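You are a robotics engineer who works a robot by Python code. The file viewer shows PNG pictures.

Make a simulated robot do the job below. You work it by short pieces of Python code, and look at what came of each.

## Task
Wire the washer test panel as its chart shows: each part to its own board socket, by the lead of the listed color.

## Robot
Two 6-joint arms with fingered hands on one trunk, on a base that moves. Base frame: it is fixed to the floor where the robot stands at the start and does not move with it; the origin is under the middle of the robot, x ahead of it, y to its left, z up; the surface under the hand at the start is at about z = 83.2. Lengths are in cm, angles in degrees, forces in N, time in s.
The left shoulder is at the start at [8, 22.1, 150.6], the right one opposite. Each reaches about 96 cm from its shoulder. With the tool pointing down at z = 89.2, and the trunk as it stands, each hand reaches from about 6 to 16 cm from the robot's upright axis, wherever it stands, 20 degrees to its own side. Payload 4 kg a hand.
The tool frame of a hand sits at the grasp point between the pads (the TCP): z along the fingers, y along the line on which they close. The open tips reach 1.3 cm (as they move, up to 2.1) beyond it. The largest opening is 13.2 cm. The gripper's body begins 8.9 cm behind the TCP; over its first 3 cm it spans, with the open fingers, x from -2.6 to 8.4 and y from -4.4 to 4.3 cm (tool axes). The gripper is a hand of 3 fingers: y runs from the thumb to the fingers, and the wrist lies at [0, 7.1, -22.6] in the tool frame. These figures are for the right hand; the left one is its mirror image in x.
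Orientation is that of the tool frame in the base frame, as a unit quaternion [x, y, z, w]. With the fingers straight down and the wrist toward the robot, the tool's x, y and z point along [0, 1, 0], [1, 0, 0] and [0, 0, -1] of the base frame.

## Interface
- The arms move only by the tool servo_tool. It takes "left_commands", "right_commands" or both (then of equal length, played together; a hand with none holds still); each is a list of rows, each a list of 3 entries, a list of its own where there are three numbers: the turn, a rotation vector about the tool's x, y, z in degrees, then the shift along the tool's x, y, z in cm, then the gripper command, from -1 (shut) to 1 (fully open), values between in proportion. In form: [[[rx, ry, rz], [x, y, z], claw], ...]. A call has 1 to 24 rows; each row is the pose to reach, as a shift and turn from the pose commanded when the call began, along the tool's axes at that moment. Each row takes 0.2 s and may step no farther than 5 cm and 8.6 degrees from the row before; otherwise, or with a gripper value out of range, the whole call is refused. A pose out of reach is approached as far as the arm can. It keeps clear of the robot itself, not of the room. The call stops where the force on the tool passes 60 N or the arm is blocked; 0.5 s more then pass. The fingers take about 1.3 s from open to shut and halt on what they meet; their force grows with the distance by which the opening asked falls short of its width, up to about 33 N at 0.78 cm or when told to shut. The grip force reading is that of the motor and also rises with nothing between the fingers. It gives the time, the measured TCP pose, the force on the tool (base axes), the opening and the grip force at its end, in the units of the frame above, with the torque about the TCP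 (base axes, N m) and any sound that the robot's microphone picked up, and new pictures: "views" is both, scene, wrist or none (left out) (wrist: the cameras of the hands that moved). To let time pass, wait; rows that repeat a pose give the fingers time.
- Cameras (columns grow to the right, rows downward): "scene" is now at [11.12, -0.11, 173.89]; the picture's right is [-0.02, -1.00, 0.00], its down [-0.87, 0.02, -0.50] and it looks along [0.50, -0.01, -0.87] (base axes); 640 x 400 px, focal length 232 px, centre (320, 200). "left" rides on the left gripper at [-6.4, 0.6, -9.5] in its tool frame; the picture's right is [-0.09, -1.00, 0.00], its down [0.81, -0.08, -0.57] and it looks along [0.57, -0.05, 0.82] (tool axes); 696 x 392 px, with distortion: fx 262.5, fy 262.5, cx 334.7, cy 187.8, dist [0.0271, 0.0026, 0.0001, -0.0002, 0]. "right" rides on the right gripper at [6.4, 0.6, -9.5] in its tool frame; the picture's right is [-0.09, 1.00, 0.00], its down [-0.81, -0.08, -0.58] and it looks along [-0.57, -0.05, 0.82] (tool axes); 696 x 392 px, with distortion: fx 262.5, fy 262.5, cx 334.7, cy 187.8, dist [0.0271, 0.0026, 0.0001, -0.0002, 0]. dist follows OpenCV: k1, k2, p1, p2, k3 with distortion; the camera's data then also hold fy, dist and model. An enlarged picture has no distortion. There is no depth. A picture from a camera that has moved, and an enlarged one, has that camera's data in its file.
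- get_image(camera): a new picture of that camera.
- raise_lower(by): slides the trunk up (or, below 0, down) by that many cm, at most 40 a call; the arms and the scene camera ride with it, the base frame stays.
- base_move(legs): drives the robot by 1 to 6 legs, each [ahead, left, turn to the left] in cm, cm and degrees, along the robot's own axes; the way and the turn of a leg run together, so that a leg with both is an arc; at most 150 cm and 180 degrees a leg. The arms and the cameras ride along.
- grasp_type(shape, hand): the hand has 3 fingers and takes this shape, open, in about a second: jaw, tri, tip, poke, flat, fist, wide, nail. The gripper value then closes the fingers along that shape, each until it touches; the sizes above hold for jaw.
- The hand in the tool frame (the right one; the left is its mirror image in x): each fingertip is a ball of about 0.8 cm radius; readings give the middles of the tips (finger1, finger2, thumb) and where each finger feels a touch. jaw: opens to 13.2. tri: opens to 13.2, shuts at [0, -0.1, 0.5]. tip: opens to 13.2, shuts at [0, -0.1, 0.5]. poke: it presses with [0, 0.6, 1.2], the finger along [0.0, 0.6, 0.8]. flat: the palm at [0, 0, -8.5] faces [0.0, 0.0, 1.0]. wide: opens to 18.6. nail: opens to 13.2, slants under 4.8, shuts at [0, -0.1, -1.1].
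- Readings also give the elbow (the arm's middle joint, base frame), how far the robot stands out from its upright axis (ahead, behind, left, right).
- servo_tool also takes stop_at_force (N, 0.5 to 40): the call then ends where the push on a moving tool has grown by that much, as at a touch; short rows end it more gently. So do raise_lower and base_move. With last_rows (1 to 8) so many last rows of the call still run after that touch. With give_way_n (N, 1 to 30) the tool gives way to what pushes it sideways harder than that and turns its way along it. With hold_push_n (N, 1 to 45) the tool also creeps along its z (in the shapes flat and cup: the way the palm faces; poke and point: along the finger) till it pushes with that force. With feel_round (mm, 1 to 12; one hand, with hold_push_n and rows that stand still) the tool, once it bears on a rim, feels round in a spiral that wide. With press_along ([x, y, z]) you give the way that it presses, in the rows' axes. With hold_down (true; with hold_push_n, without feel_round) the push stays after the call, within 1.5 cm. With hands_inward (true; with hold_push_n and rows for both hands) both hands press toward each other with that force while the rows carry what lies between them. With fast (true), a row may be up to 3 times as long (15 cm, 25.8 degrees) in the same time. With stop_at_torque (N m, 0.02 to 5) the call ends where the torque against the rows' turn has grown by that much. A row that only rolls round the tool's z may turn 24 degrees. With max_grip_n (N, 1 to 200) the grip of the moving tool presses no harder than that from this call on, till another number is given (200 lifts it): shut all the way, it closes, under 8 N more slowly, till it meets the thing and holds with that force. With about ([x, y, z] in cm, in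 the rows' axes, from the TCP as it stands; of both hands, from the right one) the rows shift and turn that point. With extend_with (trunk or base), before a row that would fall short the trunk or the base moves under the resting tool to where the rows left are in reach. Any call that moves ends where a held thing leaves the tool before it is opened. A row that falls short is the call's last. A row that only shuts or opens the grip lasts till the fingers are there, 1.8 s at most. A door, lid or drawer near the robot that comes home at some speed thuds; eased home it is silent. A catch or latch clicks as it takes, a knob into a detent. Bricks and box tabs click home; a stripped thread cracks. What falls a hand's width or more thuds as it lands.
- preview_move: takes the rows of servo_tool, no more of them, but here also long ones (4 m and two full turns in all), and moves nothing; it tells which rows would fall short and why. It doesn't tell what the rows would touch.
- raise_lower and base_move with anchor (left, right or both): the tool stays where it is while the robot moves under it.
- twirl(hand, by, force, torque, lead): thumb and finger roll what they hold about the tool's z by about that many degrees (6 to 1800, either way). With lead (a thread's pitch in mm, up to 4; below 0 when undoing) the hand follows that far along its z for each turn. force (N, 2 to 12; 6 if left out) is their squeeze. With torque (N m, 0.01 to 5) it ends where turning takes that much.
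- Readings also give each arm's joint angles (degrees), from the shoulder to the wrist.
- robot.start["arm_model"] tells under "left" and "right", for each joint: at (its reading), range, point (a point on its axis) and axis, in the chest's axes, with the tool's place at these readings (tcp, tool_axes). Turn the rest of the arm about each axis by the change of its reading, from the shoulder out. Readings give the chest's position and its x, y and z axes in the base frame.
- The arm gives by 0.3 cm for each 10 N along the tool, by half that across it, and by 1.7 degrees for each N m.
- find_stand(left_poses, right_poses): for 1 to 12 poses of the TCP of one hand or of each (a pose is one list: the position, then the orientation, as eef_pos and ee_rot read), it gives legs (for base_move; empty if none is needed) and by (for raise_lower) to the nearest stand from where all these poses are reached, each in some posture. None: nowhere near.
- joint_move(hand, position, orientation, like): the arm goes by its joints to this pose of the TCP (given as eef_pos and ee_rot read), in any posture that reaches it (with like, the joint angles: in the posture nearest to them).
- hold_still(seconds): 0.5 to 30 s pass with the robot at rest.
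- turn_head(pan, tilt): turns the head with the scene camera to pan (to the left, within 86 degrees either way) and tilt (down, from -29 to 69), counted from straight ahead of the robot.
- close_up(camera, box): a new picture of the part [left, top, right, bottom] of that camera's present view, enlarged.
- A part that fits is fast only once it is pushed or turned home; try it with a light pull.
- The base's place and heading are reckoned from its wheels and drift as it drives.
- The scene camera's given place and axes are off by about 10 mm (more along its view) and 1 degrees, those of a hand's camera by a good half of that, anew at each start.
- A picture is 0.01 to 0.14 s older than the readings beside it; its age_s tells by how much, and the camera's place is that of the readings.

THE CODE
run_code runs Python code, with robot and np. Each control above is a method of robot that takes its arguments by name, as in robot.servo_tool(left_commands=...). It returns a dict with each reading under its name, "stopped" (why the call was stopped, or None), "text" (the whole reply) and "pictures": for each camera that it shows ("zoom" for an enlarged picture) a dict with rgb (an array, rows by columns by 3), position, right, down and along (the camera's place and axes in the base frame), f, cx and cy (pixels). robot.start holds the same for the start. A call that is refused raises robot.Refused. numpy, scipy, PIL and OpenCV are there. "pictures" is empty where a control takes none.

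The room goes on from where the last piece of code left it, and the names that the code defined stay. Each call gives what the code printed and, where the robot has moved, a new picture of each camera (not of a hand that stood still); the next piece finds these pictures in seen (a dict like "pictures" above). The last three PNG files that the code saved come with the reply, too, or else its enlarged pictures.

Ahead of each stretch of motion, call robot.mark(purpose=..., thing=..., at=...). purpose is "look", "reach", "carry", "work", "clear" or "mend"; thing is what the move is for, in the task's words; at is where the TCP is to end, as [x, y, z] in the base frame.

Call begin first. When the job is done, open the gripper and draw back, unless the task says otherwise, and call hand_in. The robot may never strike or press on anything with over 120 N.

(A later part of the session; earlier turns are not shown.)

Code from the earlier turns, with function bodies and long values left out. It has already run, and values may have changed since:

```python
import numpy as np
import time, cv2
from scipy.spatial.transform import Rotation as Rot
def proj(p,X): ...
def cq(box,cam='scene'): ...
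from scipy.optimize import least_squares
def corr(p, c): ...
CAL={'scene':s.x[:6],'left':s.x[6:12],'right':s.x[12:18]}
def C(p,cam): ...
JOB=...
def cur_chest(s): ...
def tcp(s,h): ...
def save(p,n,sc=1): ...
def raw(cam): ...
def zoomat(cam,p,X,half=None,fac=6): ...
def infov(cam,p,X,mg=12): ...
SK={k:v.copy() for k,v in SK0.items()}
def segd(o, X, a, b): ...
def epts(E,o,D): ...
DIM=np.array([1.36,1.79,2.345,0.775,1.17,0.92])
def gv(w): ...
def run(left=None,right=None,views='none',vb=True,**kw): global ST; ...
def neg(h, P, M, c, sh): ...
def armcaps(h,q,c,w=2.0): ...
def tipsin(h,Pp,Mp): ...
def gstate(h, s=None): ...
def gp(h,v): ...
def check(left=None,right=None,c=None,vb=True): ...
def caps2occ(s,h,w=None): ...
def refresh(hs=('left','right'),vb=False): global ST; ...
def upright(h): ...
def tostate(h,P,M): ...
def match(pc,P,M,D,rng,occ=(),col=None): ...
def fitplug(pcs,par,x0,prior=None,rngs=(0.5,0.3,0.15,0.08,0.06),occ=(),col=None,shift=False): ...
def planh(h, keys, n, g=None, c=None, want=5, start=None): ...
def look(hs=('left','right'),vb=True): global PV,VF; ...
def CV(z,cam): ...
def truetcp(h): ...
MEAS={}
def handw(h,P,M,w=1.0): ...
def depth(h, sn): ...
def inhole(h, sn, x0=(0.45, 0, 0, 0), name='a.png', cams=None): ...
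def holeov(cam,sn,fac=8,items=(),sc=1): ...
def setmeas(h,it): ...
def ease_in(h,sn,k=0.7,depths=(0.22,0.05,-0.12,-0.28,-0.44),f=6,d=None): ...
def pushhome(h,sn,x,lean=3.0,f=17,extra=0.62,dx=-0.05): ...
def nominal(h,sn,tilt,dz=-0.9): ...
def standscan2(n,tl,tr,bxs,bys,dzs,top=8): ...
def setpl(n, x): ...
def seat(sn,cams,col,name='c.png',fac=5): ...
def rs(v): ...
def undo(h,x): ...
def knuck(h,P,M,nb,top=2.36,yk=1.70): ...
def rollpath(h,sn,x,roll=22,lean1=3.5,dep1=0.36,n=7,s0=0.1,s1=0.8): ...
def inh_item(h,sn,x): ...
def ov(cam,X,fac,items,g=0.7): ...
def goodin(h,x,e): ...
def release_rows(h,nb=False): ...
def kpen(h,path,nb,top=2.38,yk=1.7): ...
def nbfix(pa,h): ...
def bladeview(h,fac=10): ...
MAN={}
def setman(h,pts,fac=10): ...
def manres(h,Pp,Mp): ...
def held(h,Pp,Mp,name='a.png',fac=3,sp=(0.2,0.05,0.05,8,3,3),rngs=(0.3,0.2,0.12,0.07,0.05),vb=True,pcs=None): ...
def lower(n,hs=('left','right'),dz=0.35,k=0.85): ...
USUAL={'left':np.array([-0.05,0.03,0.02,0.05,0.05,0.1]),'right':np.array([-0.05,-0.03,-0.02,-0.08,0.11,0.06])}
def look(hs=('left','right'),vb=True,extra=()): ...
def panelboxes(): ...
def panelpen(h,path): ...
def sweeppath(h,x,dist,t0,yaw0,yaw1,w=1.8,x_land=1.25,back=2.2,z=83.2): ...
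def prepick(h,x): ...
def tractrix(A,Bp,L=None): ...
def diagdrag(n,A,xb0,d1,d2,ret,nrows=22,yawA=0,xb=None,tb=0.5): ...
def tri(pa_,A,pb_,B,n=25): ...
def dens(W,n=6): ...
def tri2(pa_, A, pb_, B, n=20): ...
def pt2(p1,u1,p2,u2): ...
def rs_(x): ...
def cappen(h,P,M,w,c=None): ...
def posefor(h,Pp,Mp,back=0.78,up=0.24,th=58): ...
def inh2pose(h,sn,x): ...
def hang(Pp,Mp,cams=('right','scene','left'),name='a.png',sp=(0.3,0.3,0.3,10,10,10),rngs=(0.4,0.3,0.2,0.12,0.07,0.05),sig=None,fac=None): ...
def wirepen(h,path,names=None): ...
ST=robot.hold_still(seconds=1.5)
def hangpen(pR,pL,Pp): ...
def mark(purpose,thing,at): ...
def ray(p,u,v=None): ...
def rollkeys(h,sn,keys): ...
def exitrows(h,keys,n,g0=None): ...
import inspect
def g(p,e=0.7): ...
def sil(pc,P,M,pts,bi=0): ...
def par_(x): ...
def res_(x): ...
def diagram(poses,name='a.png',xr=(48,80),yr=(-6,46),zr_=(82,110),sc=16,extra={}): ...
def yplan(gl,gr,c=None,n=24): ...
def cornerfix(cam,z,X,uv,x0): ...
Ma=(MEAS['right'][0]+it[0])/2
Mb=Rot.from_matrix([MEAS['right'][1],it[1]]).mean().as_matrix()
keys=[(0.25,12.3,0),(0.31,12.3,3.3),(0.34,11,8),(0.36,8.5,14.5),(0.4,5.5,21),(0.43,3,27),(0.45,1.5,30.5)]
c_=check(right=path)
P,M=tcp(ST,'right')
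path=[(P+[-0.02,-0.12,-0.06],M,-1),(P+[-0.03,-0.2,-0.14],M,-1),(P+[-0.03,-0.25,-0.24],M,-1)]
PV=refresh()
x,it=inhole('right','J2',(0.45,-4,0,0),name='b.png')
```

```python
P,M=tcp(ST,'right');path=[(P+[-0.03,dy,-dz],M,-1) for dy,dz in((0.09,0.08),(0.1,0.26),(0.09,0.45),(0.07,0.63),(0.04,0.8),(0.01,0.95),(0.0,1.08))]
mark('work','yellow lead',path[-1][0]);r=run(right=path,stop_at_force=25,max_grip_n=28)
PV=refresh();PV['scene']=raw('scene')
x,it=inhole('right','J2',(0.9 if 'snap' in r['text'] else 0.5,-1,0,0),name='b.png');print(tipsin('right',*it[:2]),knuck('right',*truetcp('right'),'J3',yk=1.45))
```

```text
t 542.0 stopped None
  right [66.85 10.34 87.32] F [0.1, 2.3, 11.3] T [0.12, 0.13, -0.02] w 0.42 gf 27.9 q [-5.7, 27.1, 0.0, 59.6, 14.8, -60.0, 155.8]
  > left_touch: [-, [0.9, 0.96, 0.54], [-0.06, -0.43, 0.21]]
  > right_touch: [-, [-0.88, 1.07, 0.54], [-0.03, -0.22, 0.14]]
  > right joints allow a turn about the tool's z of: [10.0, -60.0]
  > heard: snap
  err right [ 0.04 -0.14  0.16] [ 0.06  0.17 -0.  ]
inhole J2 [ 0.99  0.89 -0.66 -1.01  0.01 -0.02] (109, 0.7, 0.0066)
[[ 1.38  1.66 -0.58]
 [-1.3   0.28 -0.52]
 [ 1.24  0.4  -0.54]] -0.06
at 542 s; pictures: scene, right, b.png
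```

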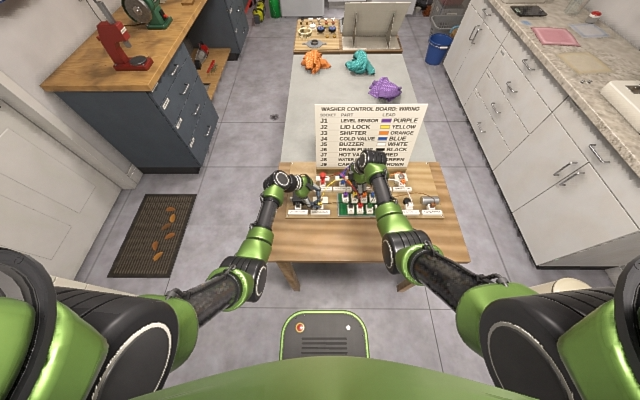

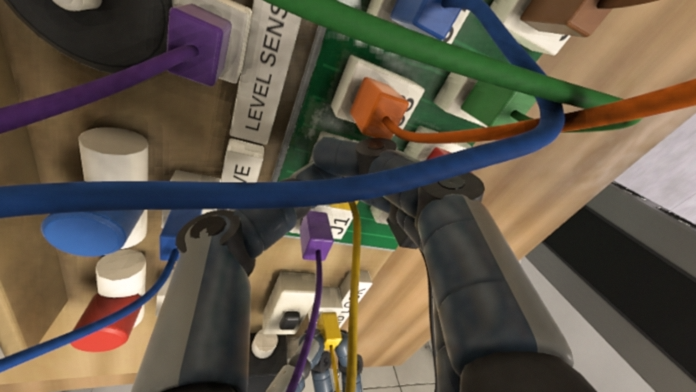

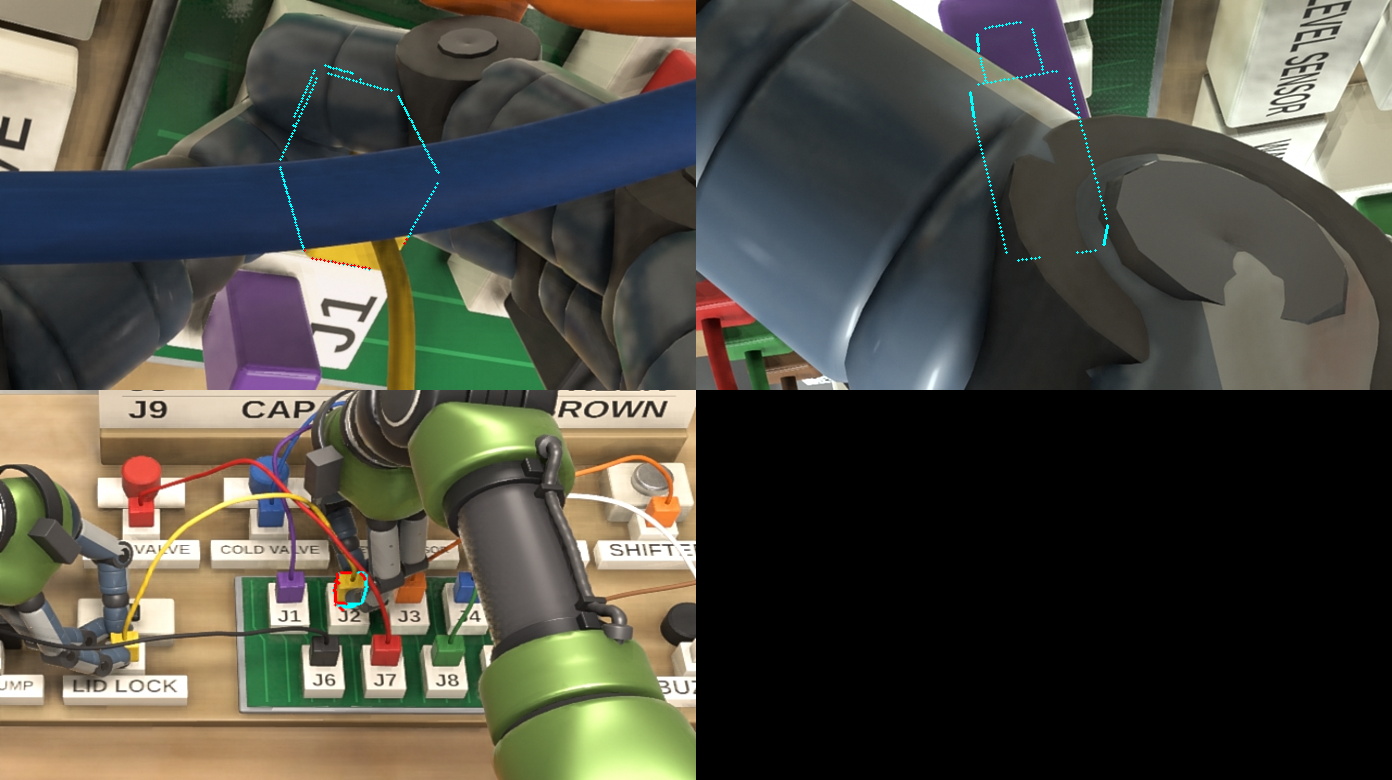

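```python
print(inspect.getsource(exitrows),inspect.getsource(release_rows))
zs=zoomat('scene',PV['scene'],[66,12,93],fac=8);save(zs['rgb'],'a.png',2)
zs2=zoomat('scene',PV['scene'],[60,28,91],fac=9);save(zs2['rgb'],'b.png',2)
zl=cq([400,180,696,392],'left');zl2=dict(zl);zl2['rgb']=(255*(zl['rgb']/255.)**0.6).astype(np.uint8);save(zl2['rgb'],'c.png',2);print(zl['rgb'].shape)
print(gstate('left'),gstate('right'),ST['left_contact_force'])
```

```text
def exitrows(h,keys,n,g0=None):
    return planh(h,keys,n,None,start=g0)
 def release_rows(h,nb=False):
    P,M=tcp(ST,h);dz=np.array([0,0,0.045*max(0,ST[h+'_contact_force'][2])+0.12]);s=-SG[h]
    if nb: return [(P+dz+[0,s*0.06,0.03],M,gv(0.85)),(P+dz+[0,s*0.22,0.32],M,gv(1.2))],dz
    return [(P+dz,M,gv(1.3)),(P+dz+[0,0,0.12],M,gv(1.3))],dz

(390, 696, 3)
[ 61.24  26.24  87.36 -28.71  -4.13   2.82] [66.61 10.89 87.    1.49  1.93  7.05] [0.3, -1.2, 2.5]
at 542 s; pictures: a.png, b.png, c.png
```

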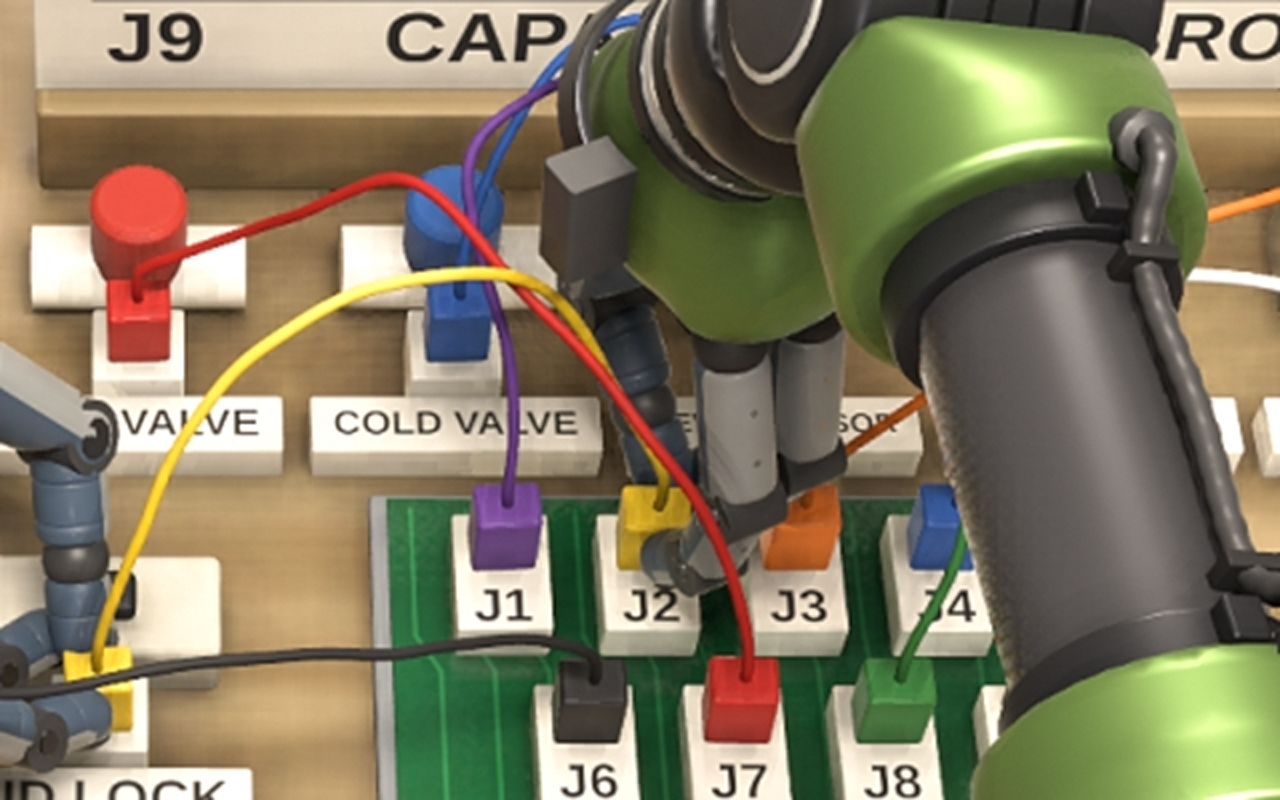

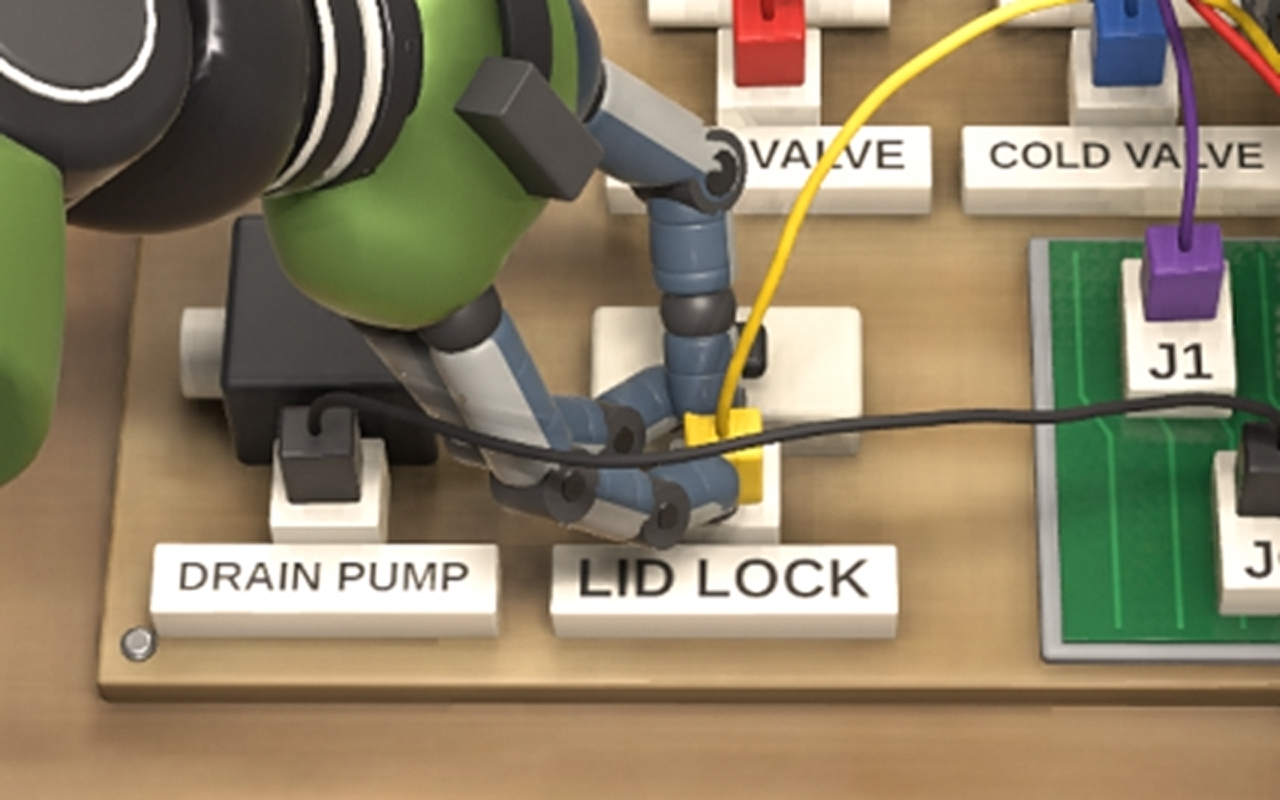

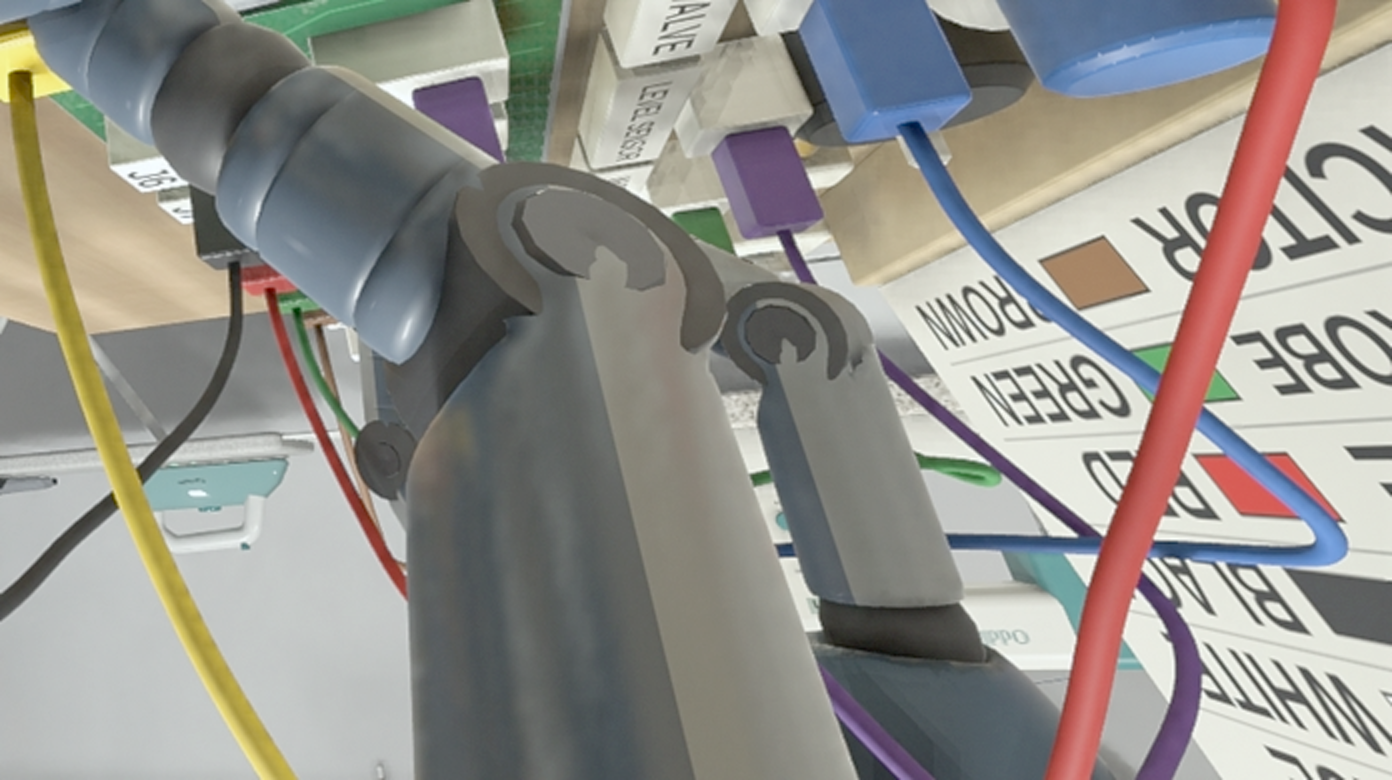

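```python
P,M=tcp(ST,'right');dz=0.045*max(0,ST['right_contact_force'][2])+0.12;print(dz,ST['right_fingertips'],ST['left_fingertips'])
relR=[(P+[0,0,0.42],M,-1),(P+[-0.1,0.08,dz+0.08],M,gv(0.95)),(P+[-0.2,0.25,dz+0.45],M,gv(1.28)),(P+[-0.22,0.25,dz+1.1],M,gv(1.28)),(P+[-0.22,0.1,dz+1.9],M,gv(1.28))]
PLc,MLc=tcp(ST,'left');dl=0.045*max(0,ST['left_contact_force'][2])+0.12
relL=[(PLc+[0,0,dl],MLc,-1),(PLc+[0,0,dl],MLc,gv(1.4)),(PLc+[-0.03,0.05,dl+0.2],MLc,gv(1.4)),(PLc+[-0.03,0.45,dl+0.9],MLc,gv(1.4)),(PLc+[0,1.1,dl+1.65],MLc,gv(1.4))]
gR=tostate('right',*relR[-1][:2]);gL=tostate('left',*relL[-1][:2]);print(gR,gL)
def exR(dy=-2.9,dx=-1.6,pitch=-2,t=-4,n=16,gR=gR):
    return planh('right',[(0.25,np.r_[gR[0]+dx*0.3,gR[1]+dy*0.4,91.5,gR[3]+(t-gR[3])*0.4,gR[4],gR[5]+(pitch-gR[5])*0.4]),(0.55,np.r_[gR[0]+dx,gR[1]+dy,94.6,t,gR[4],pitch]),(1,np.r_[gR[0]+dx-1.2,gR[1]+dy-0.6,101.5,t-2,gR[4],pitch])],n,g=gv(1.28),start=gR)
def exL(n=16,gL=gL):
    return planh('left',[(0.25,np.r_[64.0,27.8,89.9,gL[3:]]),(0.5,np.r_[66.7,27.9,91.8,gL[3:]]),(1,np.r_[66.3,28.8,101.5,gL[3]+3,gL[4:]])],n,g=gv(1.4),start=gL)
pR=exR();pL=exL()
for i,(a,b) in enumerate(zip(pR,pL)):
    kn=[c for c in handw('right',*a[:2],1.28) if c[3]=='t3'][0][0]
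    print(i,tostate('right',*a[:2])[:3].round(1),'kn',kn.round(1),[wirepen('right',[a],[n])[0][:2] for n in('purple','red','blue','orange','green')],'|',tostate('left',*b[:2])[:3].round(1),wirepen('left',[b],['black'])[0][:2])
check(pL,pR)
```

```text
0.6285000000000001 [[1.22, -0.15, 0.09], [-1.24, 1.52, 0.59], [0.05, -0.62, 0.09]] [[-1.17, -0.49, 0.12], [1.22, 1.23, 0.52], [0.04, -0.7, 0.09]]
[66.39 10.99 89.53  1.49  1.93  7.05] [ 61.24  27.34  89.24 -28.71  -4.13   2.82]
0 [66.3 10.8 89.9] kn [71.8 12.6 93.8] [(2.0, 'palm'), (0.3, 'l2'), (-2.5, 'u2'), (-0.8, 'u1'), (-2.3, 'u2')] | [61.8 27.4 89.3] (0.0, 'u3')
1 [66.2 10.5 90.3] kn [71.7 12.4 94.3] [(1.5, 'palm'), (0.2, 'l2'), (-2.4, 'u2'), (-0.7, 'u1'), (-2.2, 'u2')] | [62.4 27.6 89.4] (0.4, 'u3')
2 [66.1 10.3 90.8] kn [71.5 12.  94.8] [(0.8, 'palm'), (0.0, 'l2'), (-2.4, 'u2'), (-0.7, 'u1'), (-1.9, 'u2')] | [63.  27.7 89.6] (0.8, 'u3')
3 [66.  10.  91.3] kn [71.3 11.7 95.5] [(1.1, 't3'), (-0.2, 'l2'), (-2.2, 'u1'), (-0.7, 'u1'), (-1.7, 'u2')] | [63.7 27.8 89.8] (0.8, 'l3')
4 [65.8  9.6 91.9] kn [71.  11.3 96.2] [(1.1, 't3'), (-0.6, 'l1'), (-2.0, 'u1'), (-0.8, 'u1'), (-1.4, 'u2')] | [64.4 27.8 90.1] (1.0, 'l3')
5 [65.5  9.2 92.6] kn [70.7 10.8 97. ] [(0.7, 't3'), (-0.8, 'l1'), (-1.8, 'u1'), (-0.9, 'u1'), (-1.2, 'u2')] | [65.3 27.8 90.6] (0.2, 'l3')
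6 [65.3  8.7 93.3] kn [70.3 10.3 97.9] [(0.3, 't3'), (-1.1, 'l1'), (-1.7, 'u1'), (-1.1, 'u1'), (-1.3, 'u1')] | [66.1 27.9 91.2] (-0.8, 'l3')
7 [65.   8.3 94. ] kn [69.9  9.8 98.8] [(0.1, 't3'), (-1.6, 'l1'), (-2.0, 'u1'), (-1.5, 'u1'), (-1.2, 'u1')] | [66.7 27.9 91.8] (-1.6, 'l2')
8 [64.7  8.1 94.9] kn [69.6  9.5 99.7] [(-0.1, 't3'), (-2.1, 'l1'), (-2.5, 't1'), (-1.9, 'u1'), (-1.4, 'u1')] | [66.7 28.  92.9] (-1.8, 'l2')
9 [64.5  7.9 95.9] kn [ 69.4   9.3 100.7] [(-0.6, 't3'), (-2.7, 'l1'), (-3.0, 't1'), (-2.5, 'u1'), (-2.1, 'u1')] | [66.6 28.1 94.1] (-2.0, 'l2')
10 [64.3  7.8 96.9] kn [ 69.2   9.2 101.8] [(-1.4, 't3'), (-3.4, 'l1'), (-3.8, 't1'), (-3.1, 'u1'), (-3.0, 'u1')] | [66.6 28.2 95.4] (-2.2, 'l2')
11 [64.2  7.7 97.9] kn [ 69.    9.1 102.8] [(-2.2, 't3'), (-4.1, 't1'), (-4.6, 't1'), (-3.7, 'u1'), (-3.9, 'u1')] | [66.6 28.3 96.7] (-2.9, 'l2')
12 [64.   7.6 98.9] kn [ 68.9   9.  103.8] [(-3.0, 't2'), (-4.7, 't1'), (-5.4, 't1'), (-4.4, 'u1'), (-4.8, 'u1')] | [66.5 28.5 98. ] (-3.7, 'l2')
13 [63.8  7.6 99.8] kn [ 68.7   8.9 104.7] [(-3.7, 't2'), (-5.4, 't1'), (-6.3, 't1'), (-5.1, 'u1'), (-5.7, 'u1')] | [66.4 28.6 99.2] (-4.6, 'l1')
14 [ 63.7   7.5 100.7] kn [ 68.6   8.8 105.6] [(-4.3, 't2'), (-6.0, 't1'), (-7.1, 't1'), (-5.8, 'u1'), (-6.6, 'u1')] | [ 66.4  28.7 100.4] (-5.3, 'l1')
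15 [ 63.6   7.5 101.5] kn [ 68.5   8.8 106.4] [(-4.9, 't2'), (-6.6, 't1'), (-7.8, 't1'), (-6.4, 'u1'), (-7.4, 'u1')] | [ 66.3  28.8 101.5] (-6.1, 'l1')
margins {'left': (9.4, 15, [-4.0, 26.0, 0.0, 79.0, 39.0, -71.0, 163.0]), 'right': (15.0, 0, [-6.0, 26.0, 0.0, 65.0, 14.0, -64.0, 157.0])} 
 arms (13.5, 't3', 't3', 0) low {'left': (87.3, 'u1', 0), 'right': (88.9, 't1', 0)} step [2.9 1.7]
at 542 s; pictures: none, as the robot has not moved
```

```python
relR[3]=(P+[-0.22,0.2,dz+1.1],M,gv(1.28));relR[4]=(P+[-0.22,-0.25,dz+1.9],M,gv(1.28))
mark('clear','yellow lead',relR[-1][0]);r=run(relL,relR)
PV=refresh();PV['scene']=raw('scene')
zs=zoomat('scene',PV['scene'],[64,18,92],fac=5.5);save(zs['rgb'],'a.png',2)
```

```text
t 543.7 stopped None
  left [61.7  28.07 89.22] F [0.5, 0.0, -0.8] T [-0.08, 0.01, -0.01] w 1.36 gf 0.0 q [-5.4, 16.4, 0.0, 71.5, 47.2, -57.5, 150.8]
  right [66.65  9.95 89.32] F [-0.6, 0.4, 0.0] T [-0.02, -0.01, 0.0] w 1.32 gf 0.1 q [-5.5, 25.7, 0.0, 65.4, 14.0, -64.2, 156.8]
  > left joints allow a turn about the tool's z of: [90.0, -10.0]
  > right joints allow a turn about the tool's z of: [10.0, -80.0]
  err left [ 0.12  0.08 -0.09] [ 0.04  0.04 -0.15]
  err right [-0.09 -0.16 -0.59] [-0.24  0.05  0.09]
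at 544 s; pictures: scene, right, left, a.png
```

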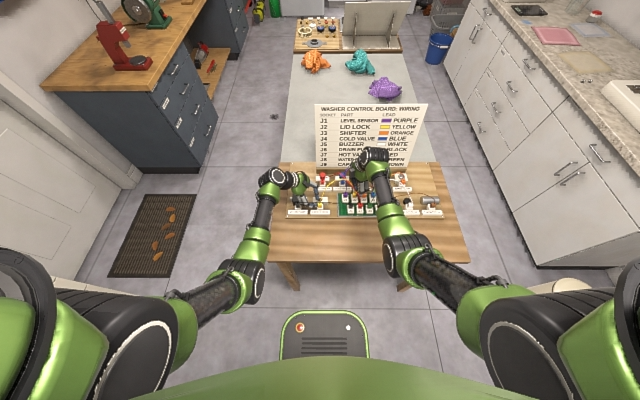

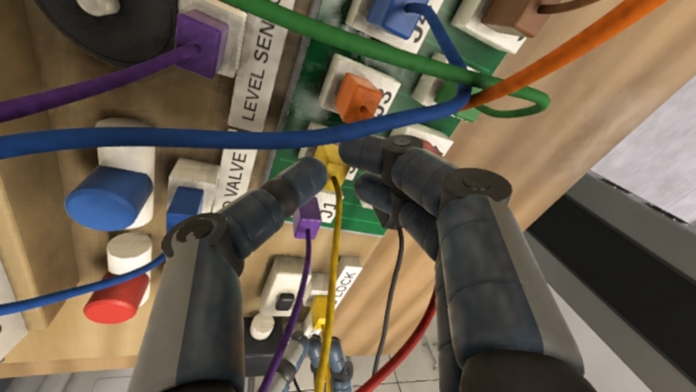

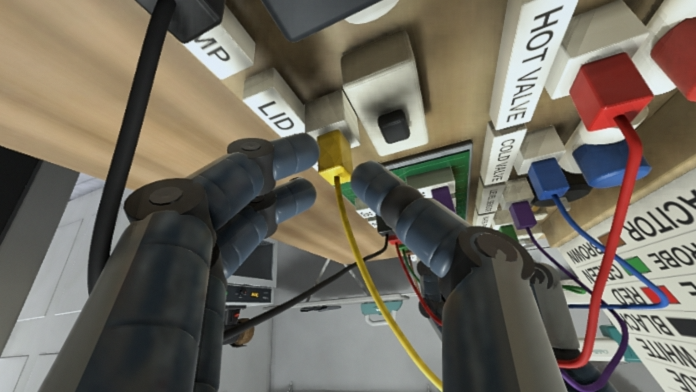

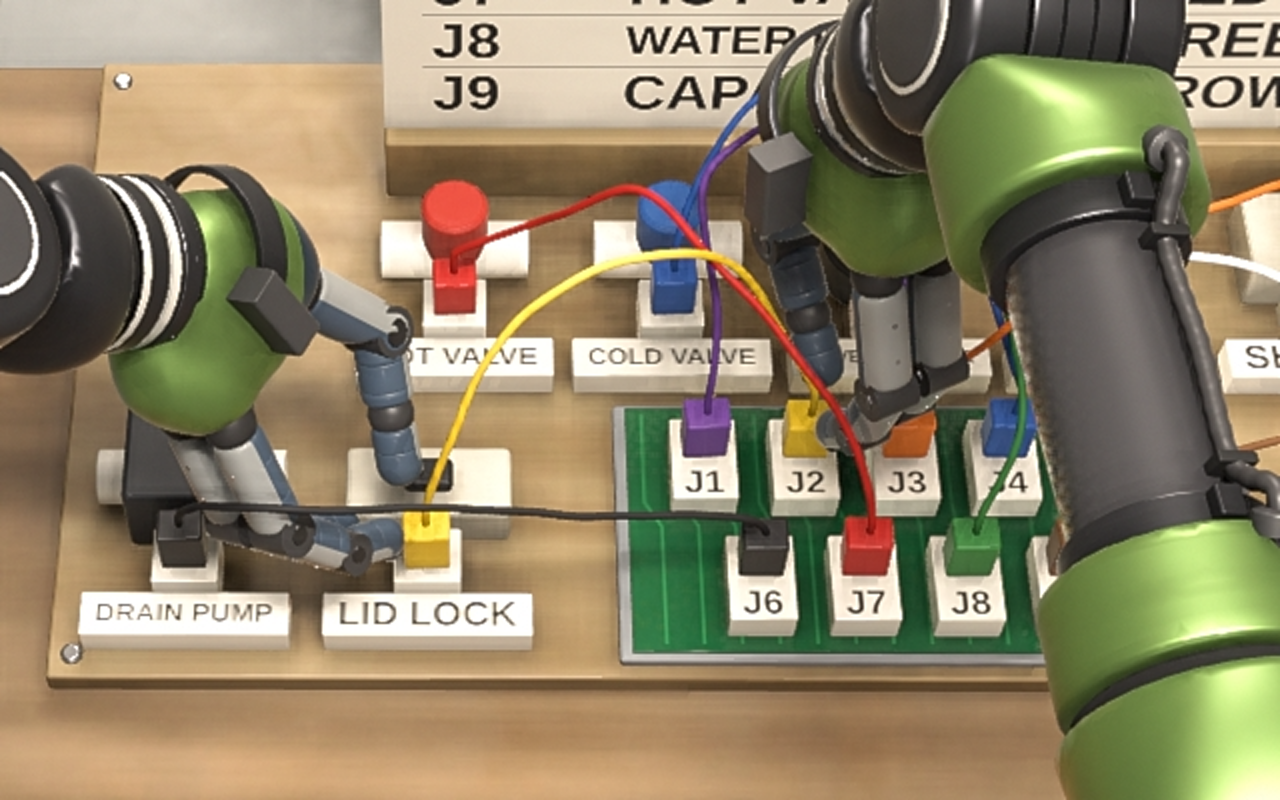

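```python
gR=gstate('right');gL=gstate('left');print(gR,gL)
pR=planh('right',[(0.25,np.r_[gR[0]-0.3,9.6,91.3,-1,gR[4],4]),(0.55,np.r_[64.8,8.1,94.6,-4,gR[4],-2]),(1,np.r_[63.6,7.5,101.5,-6,gR[4],-2])],16,g=gv(1.28))
pL=planh('left',[(0.25,np.r_[63.9,27.9,89.8,gL[3:]]),(0.5,np.r_[66.3,27.9,91.5,gL[3:]]),(1,np.r_[66.0,28.8,101.5,gL[3]+3,gL[4:]])],16,g=gv(1.4))
c_=check(pL,pR);print(wirepen('right',pR,['purple','red','blue','orange','green']))
if c_[0]>3 and c_[2]:
    mark('clear','yellow lead',pR[-1][0]);r=run(pL,pR,stop_at_force=3.5)
    PV=refresh();PV['scene']=raw('scene')
    zs=zoomat('scene',PV['scene'],[64,18,92],fac=5);save(zs['rgb'],'a.png',2)
```

```text
[66.21 10.52 88.99  1.66  1.95  7.08] [ 61.36  27.32  89.19 -28.73  -4.18   2.77]
margins {'left': (9.2, 15, [-4.0, 25.0, 0.0, 80.0, 39.0, -71.0, 163.0]), 'right': (15.0, 15, [1.0, 18.0, 0.0, 96.0, 23.0, -79.0, 157.0])} 
 arms (13.8, 't3', 't3', 0) low {'left': (87.3, 'u1', 0), 'right': (88.4, 't1', 0)} step [1.4 1.8]
[(2.3, 'palm', 'purple'), (1.7, 'palm', 'purple'), (1.0, 'palm', 'purple'), (0.9, 't3', 'purple'), (1.0, 't3', 'purple'), (0.6, 't3', 'purple'), (0.3, 't3', 'purple'), (0.0, 't3', 'purple'), (-0.1, 't3', 'purple'), (-0.6, 't3', 'purple'), (-1.4, 't3', 'purple'), (-2.3, 't3', 'purple'), (-3.1, 't2', 'purple'), (-3.7, 't2', 'purple'), (-4.3, 't2', 'purple'), (-4.9, 't2', 'purple')]
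t 550.6 stopped None
  left [ 66.28  29.57 101.64] F [0.0, -0.3, -0.5] T [-0.01, -0.02, -0.03] w 1.36 gf 0.1 q [-4.5, 24.1, 0.0, 82.0, 38.6, -71.5, 163.4]
  right [ 63.85   7.02 101.68] F [0.1, -0.3, 0.5] T [0.03, -0.02, 0.0] w 1.25 gf 0.0 q [1.0, 17.0, 0.0, 97.4, 22.5, -79.1, 157.2]
  > left joints allow a turn about the tool's z of: [90.0, 0.0]
  > right joints allow a turn about the tool's z of: [10.0, -70.0]
  err left [-0.06  0.12  0.03] [ 0.12 -0.2   0.21]
  err right [-0.04  0.1  -0.17] [-0.09  0.08 -0.15]
at 551 s; pictures: scene, right, left, a.png
```

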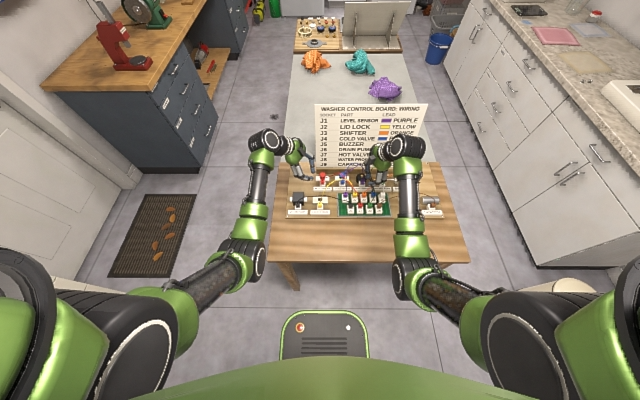

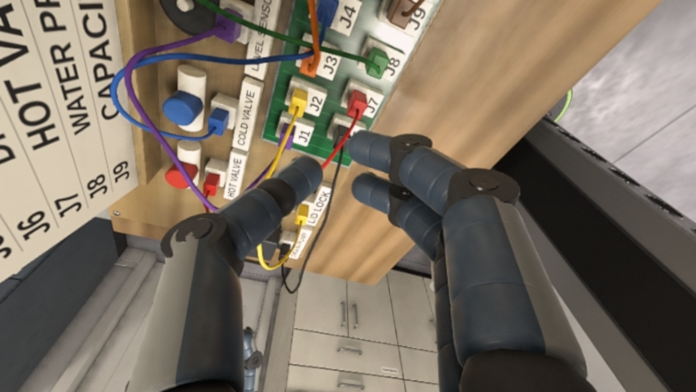

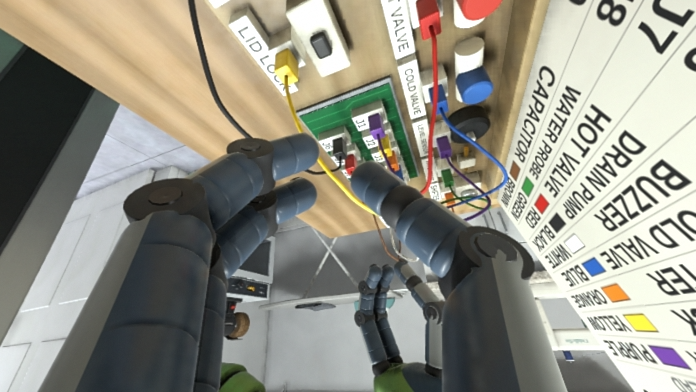

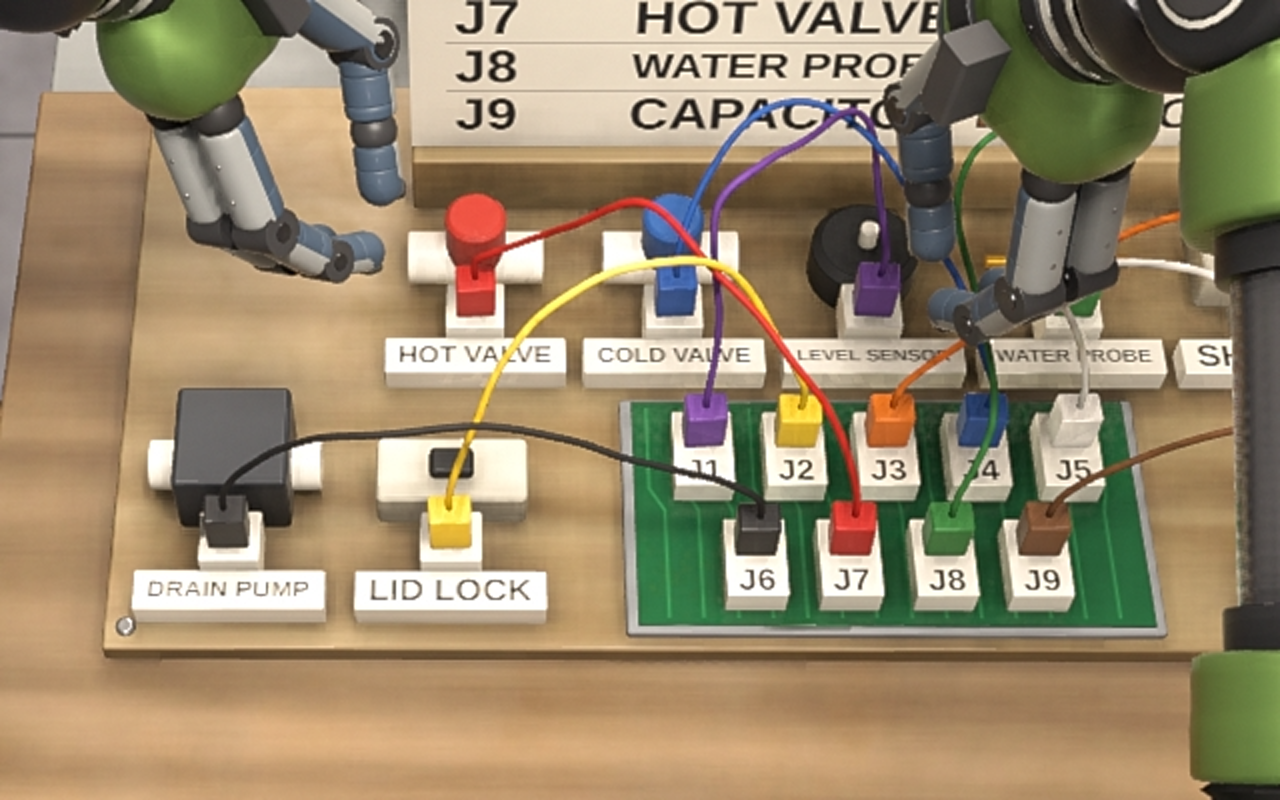

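```python
def tile(cam,sn,fac):
    if not infov(cam,PV[cam],SK[sn]+[0,0,0.6],6): return None
    z=zoomat(cam,PV[cam],SK[sn]+[0,0,0.6],fac=fac);uv=proj(C(z,cam),SK[sn]+[0,0,0.6]);im=(255*(z['rgb']/255.)**0.75).astype(np.uint8);H,W=im.shape[:2]
    l=int(np.clip(uv[0]-170,0,W-340));t=int(np.clip(uv[1]-170,0,H-340));im=np.ascontiguousarray(im[t:t+340,l:l+340]);cv2.putText(im,sn+' '+cam,(5,20),0,0.6,(255,0,255),2);return im
def sheet2(items,name,nc=4):
    T=[t for t in(tile(c,s,float(np.clip(np.linalg.norm(np.array(PV[c]['position'])-SK[s])/2.6,5,12)) if c!='scene' else 24) for c,s in items) if t is not None]
    T+=[T[0]*0]*(-len(T)%nc);save(np.concatenate([np.concatenate(T[i:i+nc],1) for i in range(0,len(T),nc)],0),name)
print(list(SK))
sheet2([('left',s) for s in('LID','HOT','COLD','LEVEL','WATER','J1','J2','J6')],'a.png')
sheet2([('right',s) for s in('J2','J3','J4','J7','J8','J9','LEVEL','COLD','HOT','LID','DRAIN','J6')],'b.png')
```

```text
['J1', 'J2', 'J3', 'J4', 'J5', 'J6', 'J7', 'J8', 'J9', 'HOT', 'COLD', 'LEVEL', 'WATER', 'SHIFTER', 'LID', 'DRAIN', 'BUZ', 'CAP']
at 551 s; pictures: a.png, b.png
```

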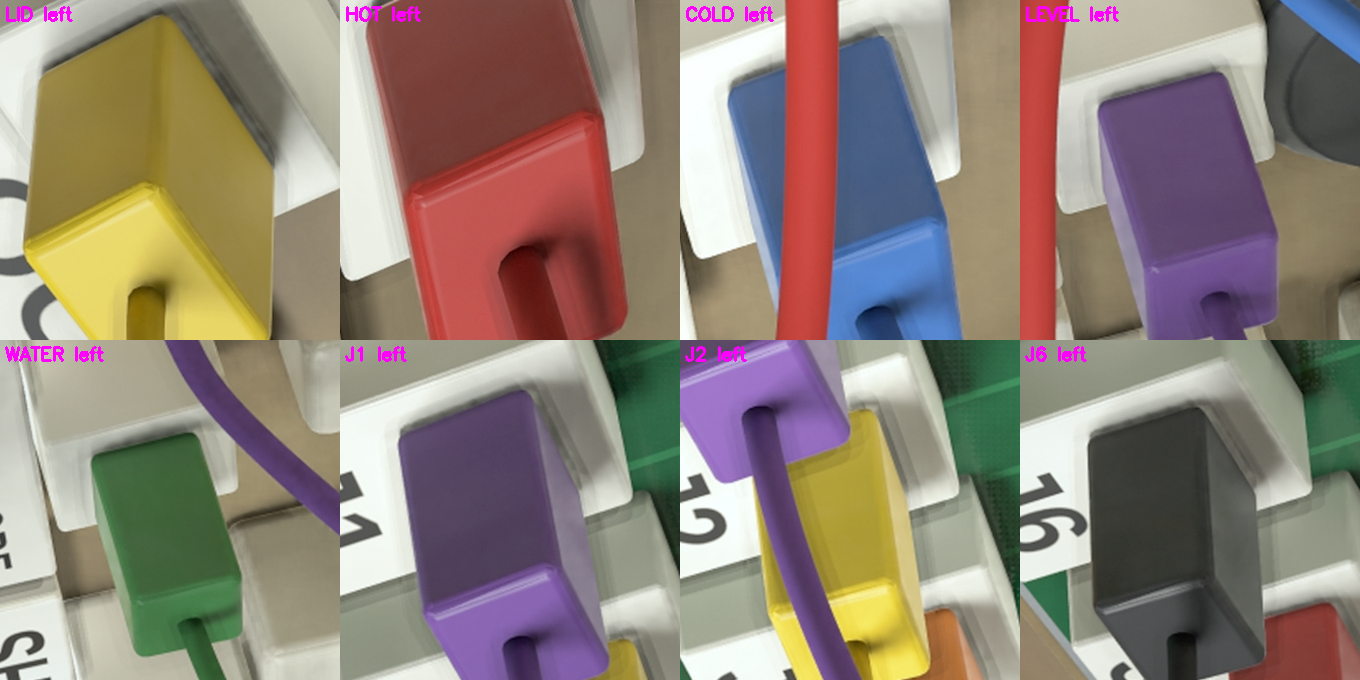

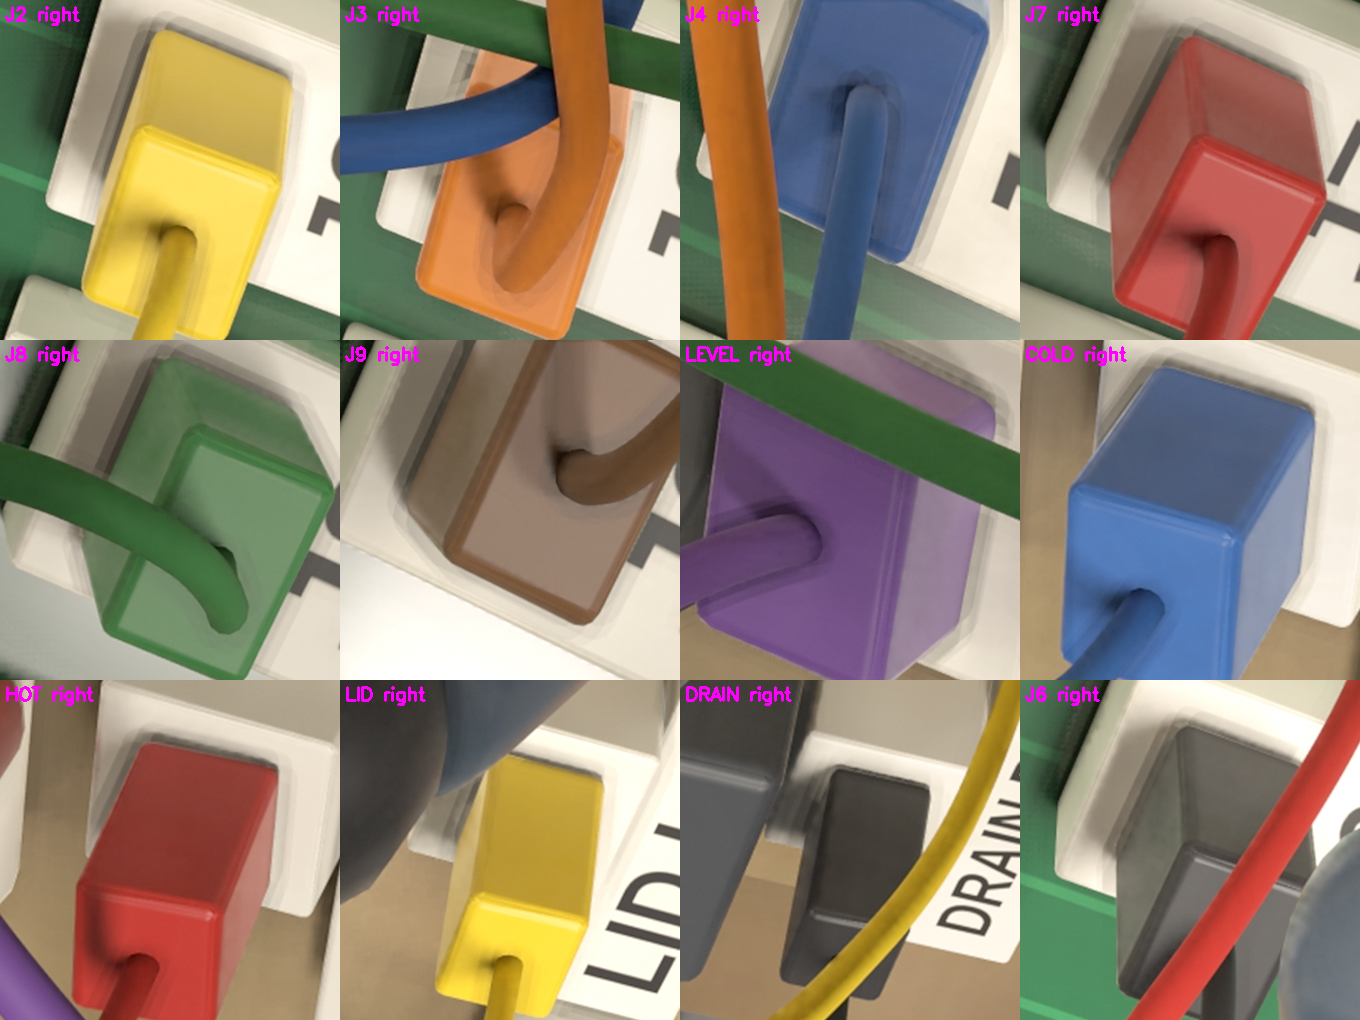

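```python
colof={s:n for n,j in JOB.items() for s in j[:2]};print(colof)
VF={'left':USUAL['left'].copy(),'right':USUAL['right'].copy(),'scene':np.zeros(6)}
occ=caps2occ(ST,'left')+caps2occ(ST,'right')
def grab(cams=('left','right','scene')):
    Z={}
    for sn in SK:
        for cam in cams:
            d=np.linalg.norm(np.array(PV[cam]['position'])-SK[sn])
            if infov(cam,PV[cam],SK[sn]+[0,0,1],8) and (cam=='scene' or d<45): Z[sn,cam]=zoomat(cam,PV[cam],SK[sn]+[0,0,1],fac=16 if cam=='scene' else float(np.clip(d/4,3.5,8)))
    return Z
def spose(sn,x):
    M=Rot.from_rotvec(np.radians(x[1:4])).as_matrix()@upright('left');return SK[sn]+[x[4],x[5],-x[0]/2]+M[:,2]*(x[0]/2-2.1),M,DIM
def allseat(Z,occ):
    x0=np.array([0.9,0,0,0,0,0])
    for cam in VF:
        for rng in(0.3,0.18,0.1,0.07):
            ms=[]
            for (sn,c),z_ in Z.items():
                if c!=cam: continue
                pc=CV(z_,cam);P,M,D=spose(sn,x0);m=match(pc,P,M,D,rng,occ,colof[sn])
                if m is not None:
                    E,t,n2,sc,w=m;k=E[:,0]==0;X,_=epts(E,M.T@(pc['position']-P),D);ms.append((z_,(P+X@M.T)[k],t[k],n2[k],sc[k],w[k]))
            if not ms: break
            cc=max(0.02,rng*0.2)
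            def res(y):
                d=np.concatenate([((proj(corr(z_,CAL[cam]+y),X)-t)*n2).sum(1)/sc*w for z_,X,t,n2,sc,w in ms if len(X)]);return np.r_[np.sign(d)*cc*np.sqrt(np.log1p((d/cc)**2))/0.05,y/0.2]
            VF[cam]=least_squares(res,VF[cam]).x
        print(cam,VF[cam])
    for sn in SK:
        pcs=[CV(z_,c) for (s_,c),z_ in Z.items() if s_==sn]
        if not pcs: continue
        x,q=fitplug(pcs,lambda x:spose(sn,x),x0,prior=lambda x:(x-x0)/[0.3,2,2,2,0.03,0.03],rngs=(0.25,0.15,0.08,0.05),occ=occ,col=colof[sn]);print(sn,[c for s_,c in Z if s_==sn],x,q)
Z=grab();allseat(Z,occ);save(PV['scene']['rgb'],'a.png')
```

```text
{'J1': 'purple', 'LEVEL': 'purple', 'LID': 'yellow', 'J2': 'yellow', 'J3': 'orange', 'SHIFTER': 'orange', 'COLD': 'blue', 'J4': 'blue', 'J5': 'white', 'BUZ': 'white', 'DRAIN': 'black', 'J6': 'black', 'HOT': 'red', 'J7': 'red', 'J8': 'green', 'WATER': 'green', 'J9': 'brown', 'CAP': 'brown'}
left [-0.01 -0.13 -0.21  0.25  0.07 -0.14]
right [-0.03 -0.09 -0.07 -0.14  0.06  0.07]
scene [ 0.07 -0.14 -0.05  0.18  0.04 -0.04]
J1 ['left', 'right', 'scene'] [ 0.9  -0.44  0.09  1.48  0.01 -0.01] (392, 0.78, 0.0088)
J2 ['left', 'right', 'scene'] [ 0.88  0.04 -2.2  -1.67  0.02 -0.03] (413, 0.76, 0.0097)
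J3 ['left', 'right', 'scene'] [ 0.91 -0.03 -0.22  0.54  0.02 -0.01] (327, 0.68, 0.0117)
J4 ['left', 'right', 'scene'] [ 0.85  0.59  1.01 -2.48 -0.04  0.02] (228, 0.58, 0.015)
J5 ['scene'] [ 0.99  0.6   1.97  1.09 -0.01 -0.02] (163, 0.66, 0.0105)
J6 ['left', 'right', 'scene'] [ 0.9  -0.74 -1.31 -0.54  0.01 -0.  ] (427, 0.77, 0.0114)
J7 ['left', 'right', 'scene'] [ 0.86 -1.84  0.05 -2.74 -0.   -0.02] (368, 0.89, 0.0096)
J8 ['left', 'right', 'scene'] [ 0.89  0.01 -0.06  0.01 -0.01  0.01] (276, 0.88, 0.0095)
J9 ['left', 'right', 'scene'] [ 0.89  0.36  0.92 -0.3  -0.01  0.  ] (253, 0.87, 0.0052)
HOT ['left', 'right', 'scene'] [ 0.9   0.38 -3.32  2.14  0.03  0.02] (406, 0.64, 0.0119)
COLD ['left', 'right', 'scene'] [ 0.89 -0.63 -0.93  0.49  0.01 -0.02] (304, 0.71, 0.0093)
LEVEL ['left', 'right', 'scene'] [ 0.91  0.53  0.21 -2.01  0.01  0.01] (300, 0.78, 0.0086)
WATER ['scene'] [ 0.94 -0.48  0.99 -0.35  0.01  0.01] (22, 0.73, 0.0074)
SHIFTER ['scene'] [0.9 0.  0.  0.  0.  0. ] (0, 0, 9)
LID ['left', 'right', 'scene'] [ 0.91 -0.38 -0.12  1.46  0.01 -0.  ] (415, 0.82, 0.0098)
DRAIN ['right', 'scene'] [ 0.91  0.83 -0.15  0.86  0.01  0.03] (289, 0.79, 0.0085)
BUZ ['scene'] [ 0.54  0.6  -0.17 -0.2  -0.   -0.02] (69, 0.32, 0.0246)
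CAP ['scene'] [ 0.96  0.41  1.53  0.73  0.   -0.  ] (158, 0.62, 0.0093)
at 551 s; pictures: a.png
```

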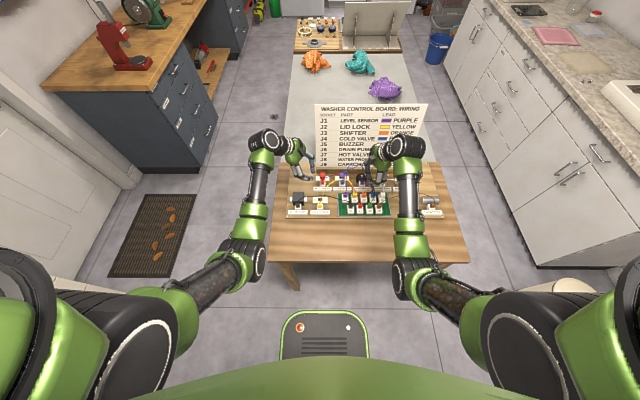

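```python
gR=gstate('right');gL=gstate('left');c=cur_chest(ST);o=np.array(PV['scene']['position']);best=[]
for x_ in(36,40,44):
  for y_ in(-14,-8,-2,4):
    for z_ in(104,108):
      for t_ in(-20,-5):
        for yw in(-15,0,15):
            P,M=gp('right',[x_,y_,z_,t_,yw,0]);m,q=neg('right',P,M,c,1)
            if q is None or m<6: continue
            A=armcaps('right',q,c,13);vis=min(min(segd(o,(SK[s]+[0,0,1])[None],a[0],a[1])[0]-a[2] for a in A) for s in('BUZ','CAP','SHIFTER','WATER','J5'))
            best.append((round(min(vis,3)+0.03*min(m,20),2),x_,y_,z_,t_,yw,round(m,1),round(vis,1)))
best.sort(reverse=True);[print(b) for b in best[:8]]
for s in([42,42,106,-20,-4,0],[44,40,106,-20,-10,0],[40,44,106,-15,-10,0]): print(s,neg('left',*gp('left',s),c,1)[0])
```

```text
(np.float64(3.41), 36, -8, 104, -20, -15, np.float64(13.6), np.float64(4.5))
(np.float64(3.39), 40, -14, 104, -5, -15, np.float64(15.8), np.float64(2.9))
(np.float64(3.39), 40, -14, 104, -20, -15, np.float64(13.1), np.float64(3.1))
(np.float64(3.39), 36, -14, 104, -5, -15, np.float64(13.0), np.float64(6.3))
(np.float64(3.37), 36, -2, 104, -20, 0, np.float64(12.4), np.float64(3.0))
(np.float64(3.3), 36, -8, 104, -5, 0, np.float64(10.1), np.float64(3.8))
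(np.float64(3.28), 36, -14, 104, -20, -15, np.float64(9.4), np.float64(6.4))
(np.float64(3.27), 36, -8, 108, -20, -15, np.float64(9.1), np.float64(3.2))
[42, 42, 106, -20, -4, 0] 14.03334480212456
[44, 40, 106, -20, -10, 0] 15.003799324285666
[40, 44, 106, -15, -10, 0] 12.535087317483686
at 551 s; pictures: none, as the robot has not moved
```

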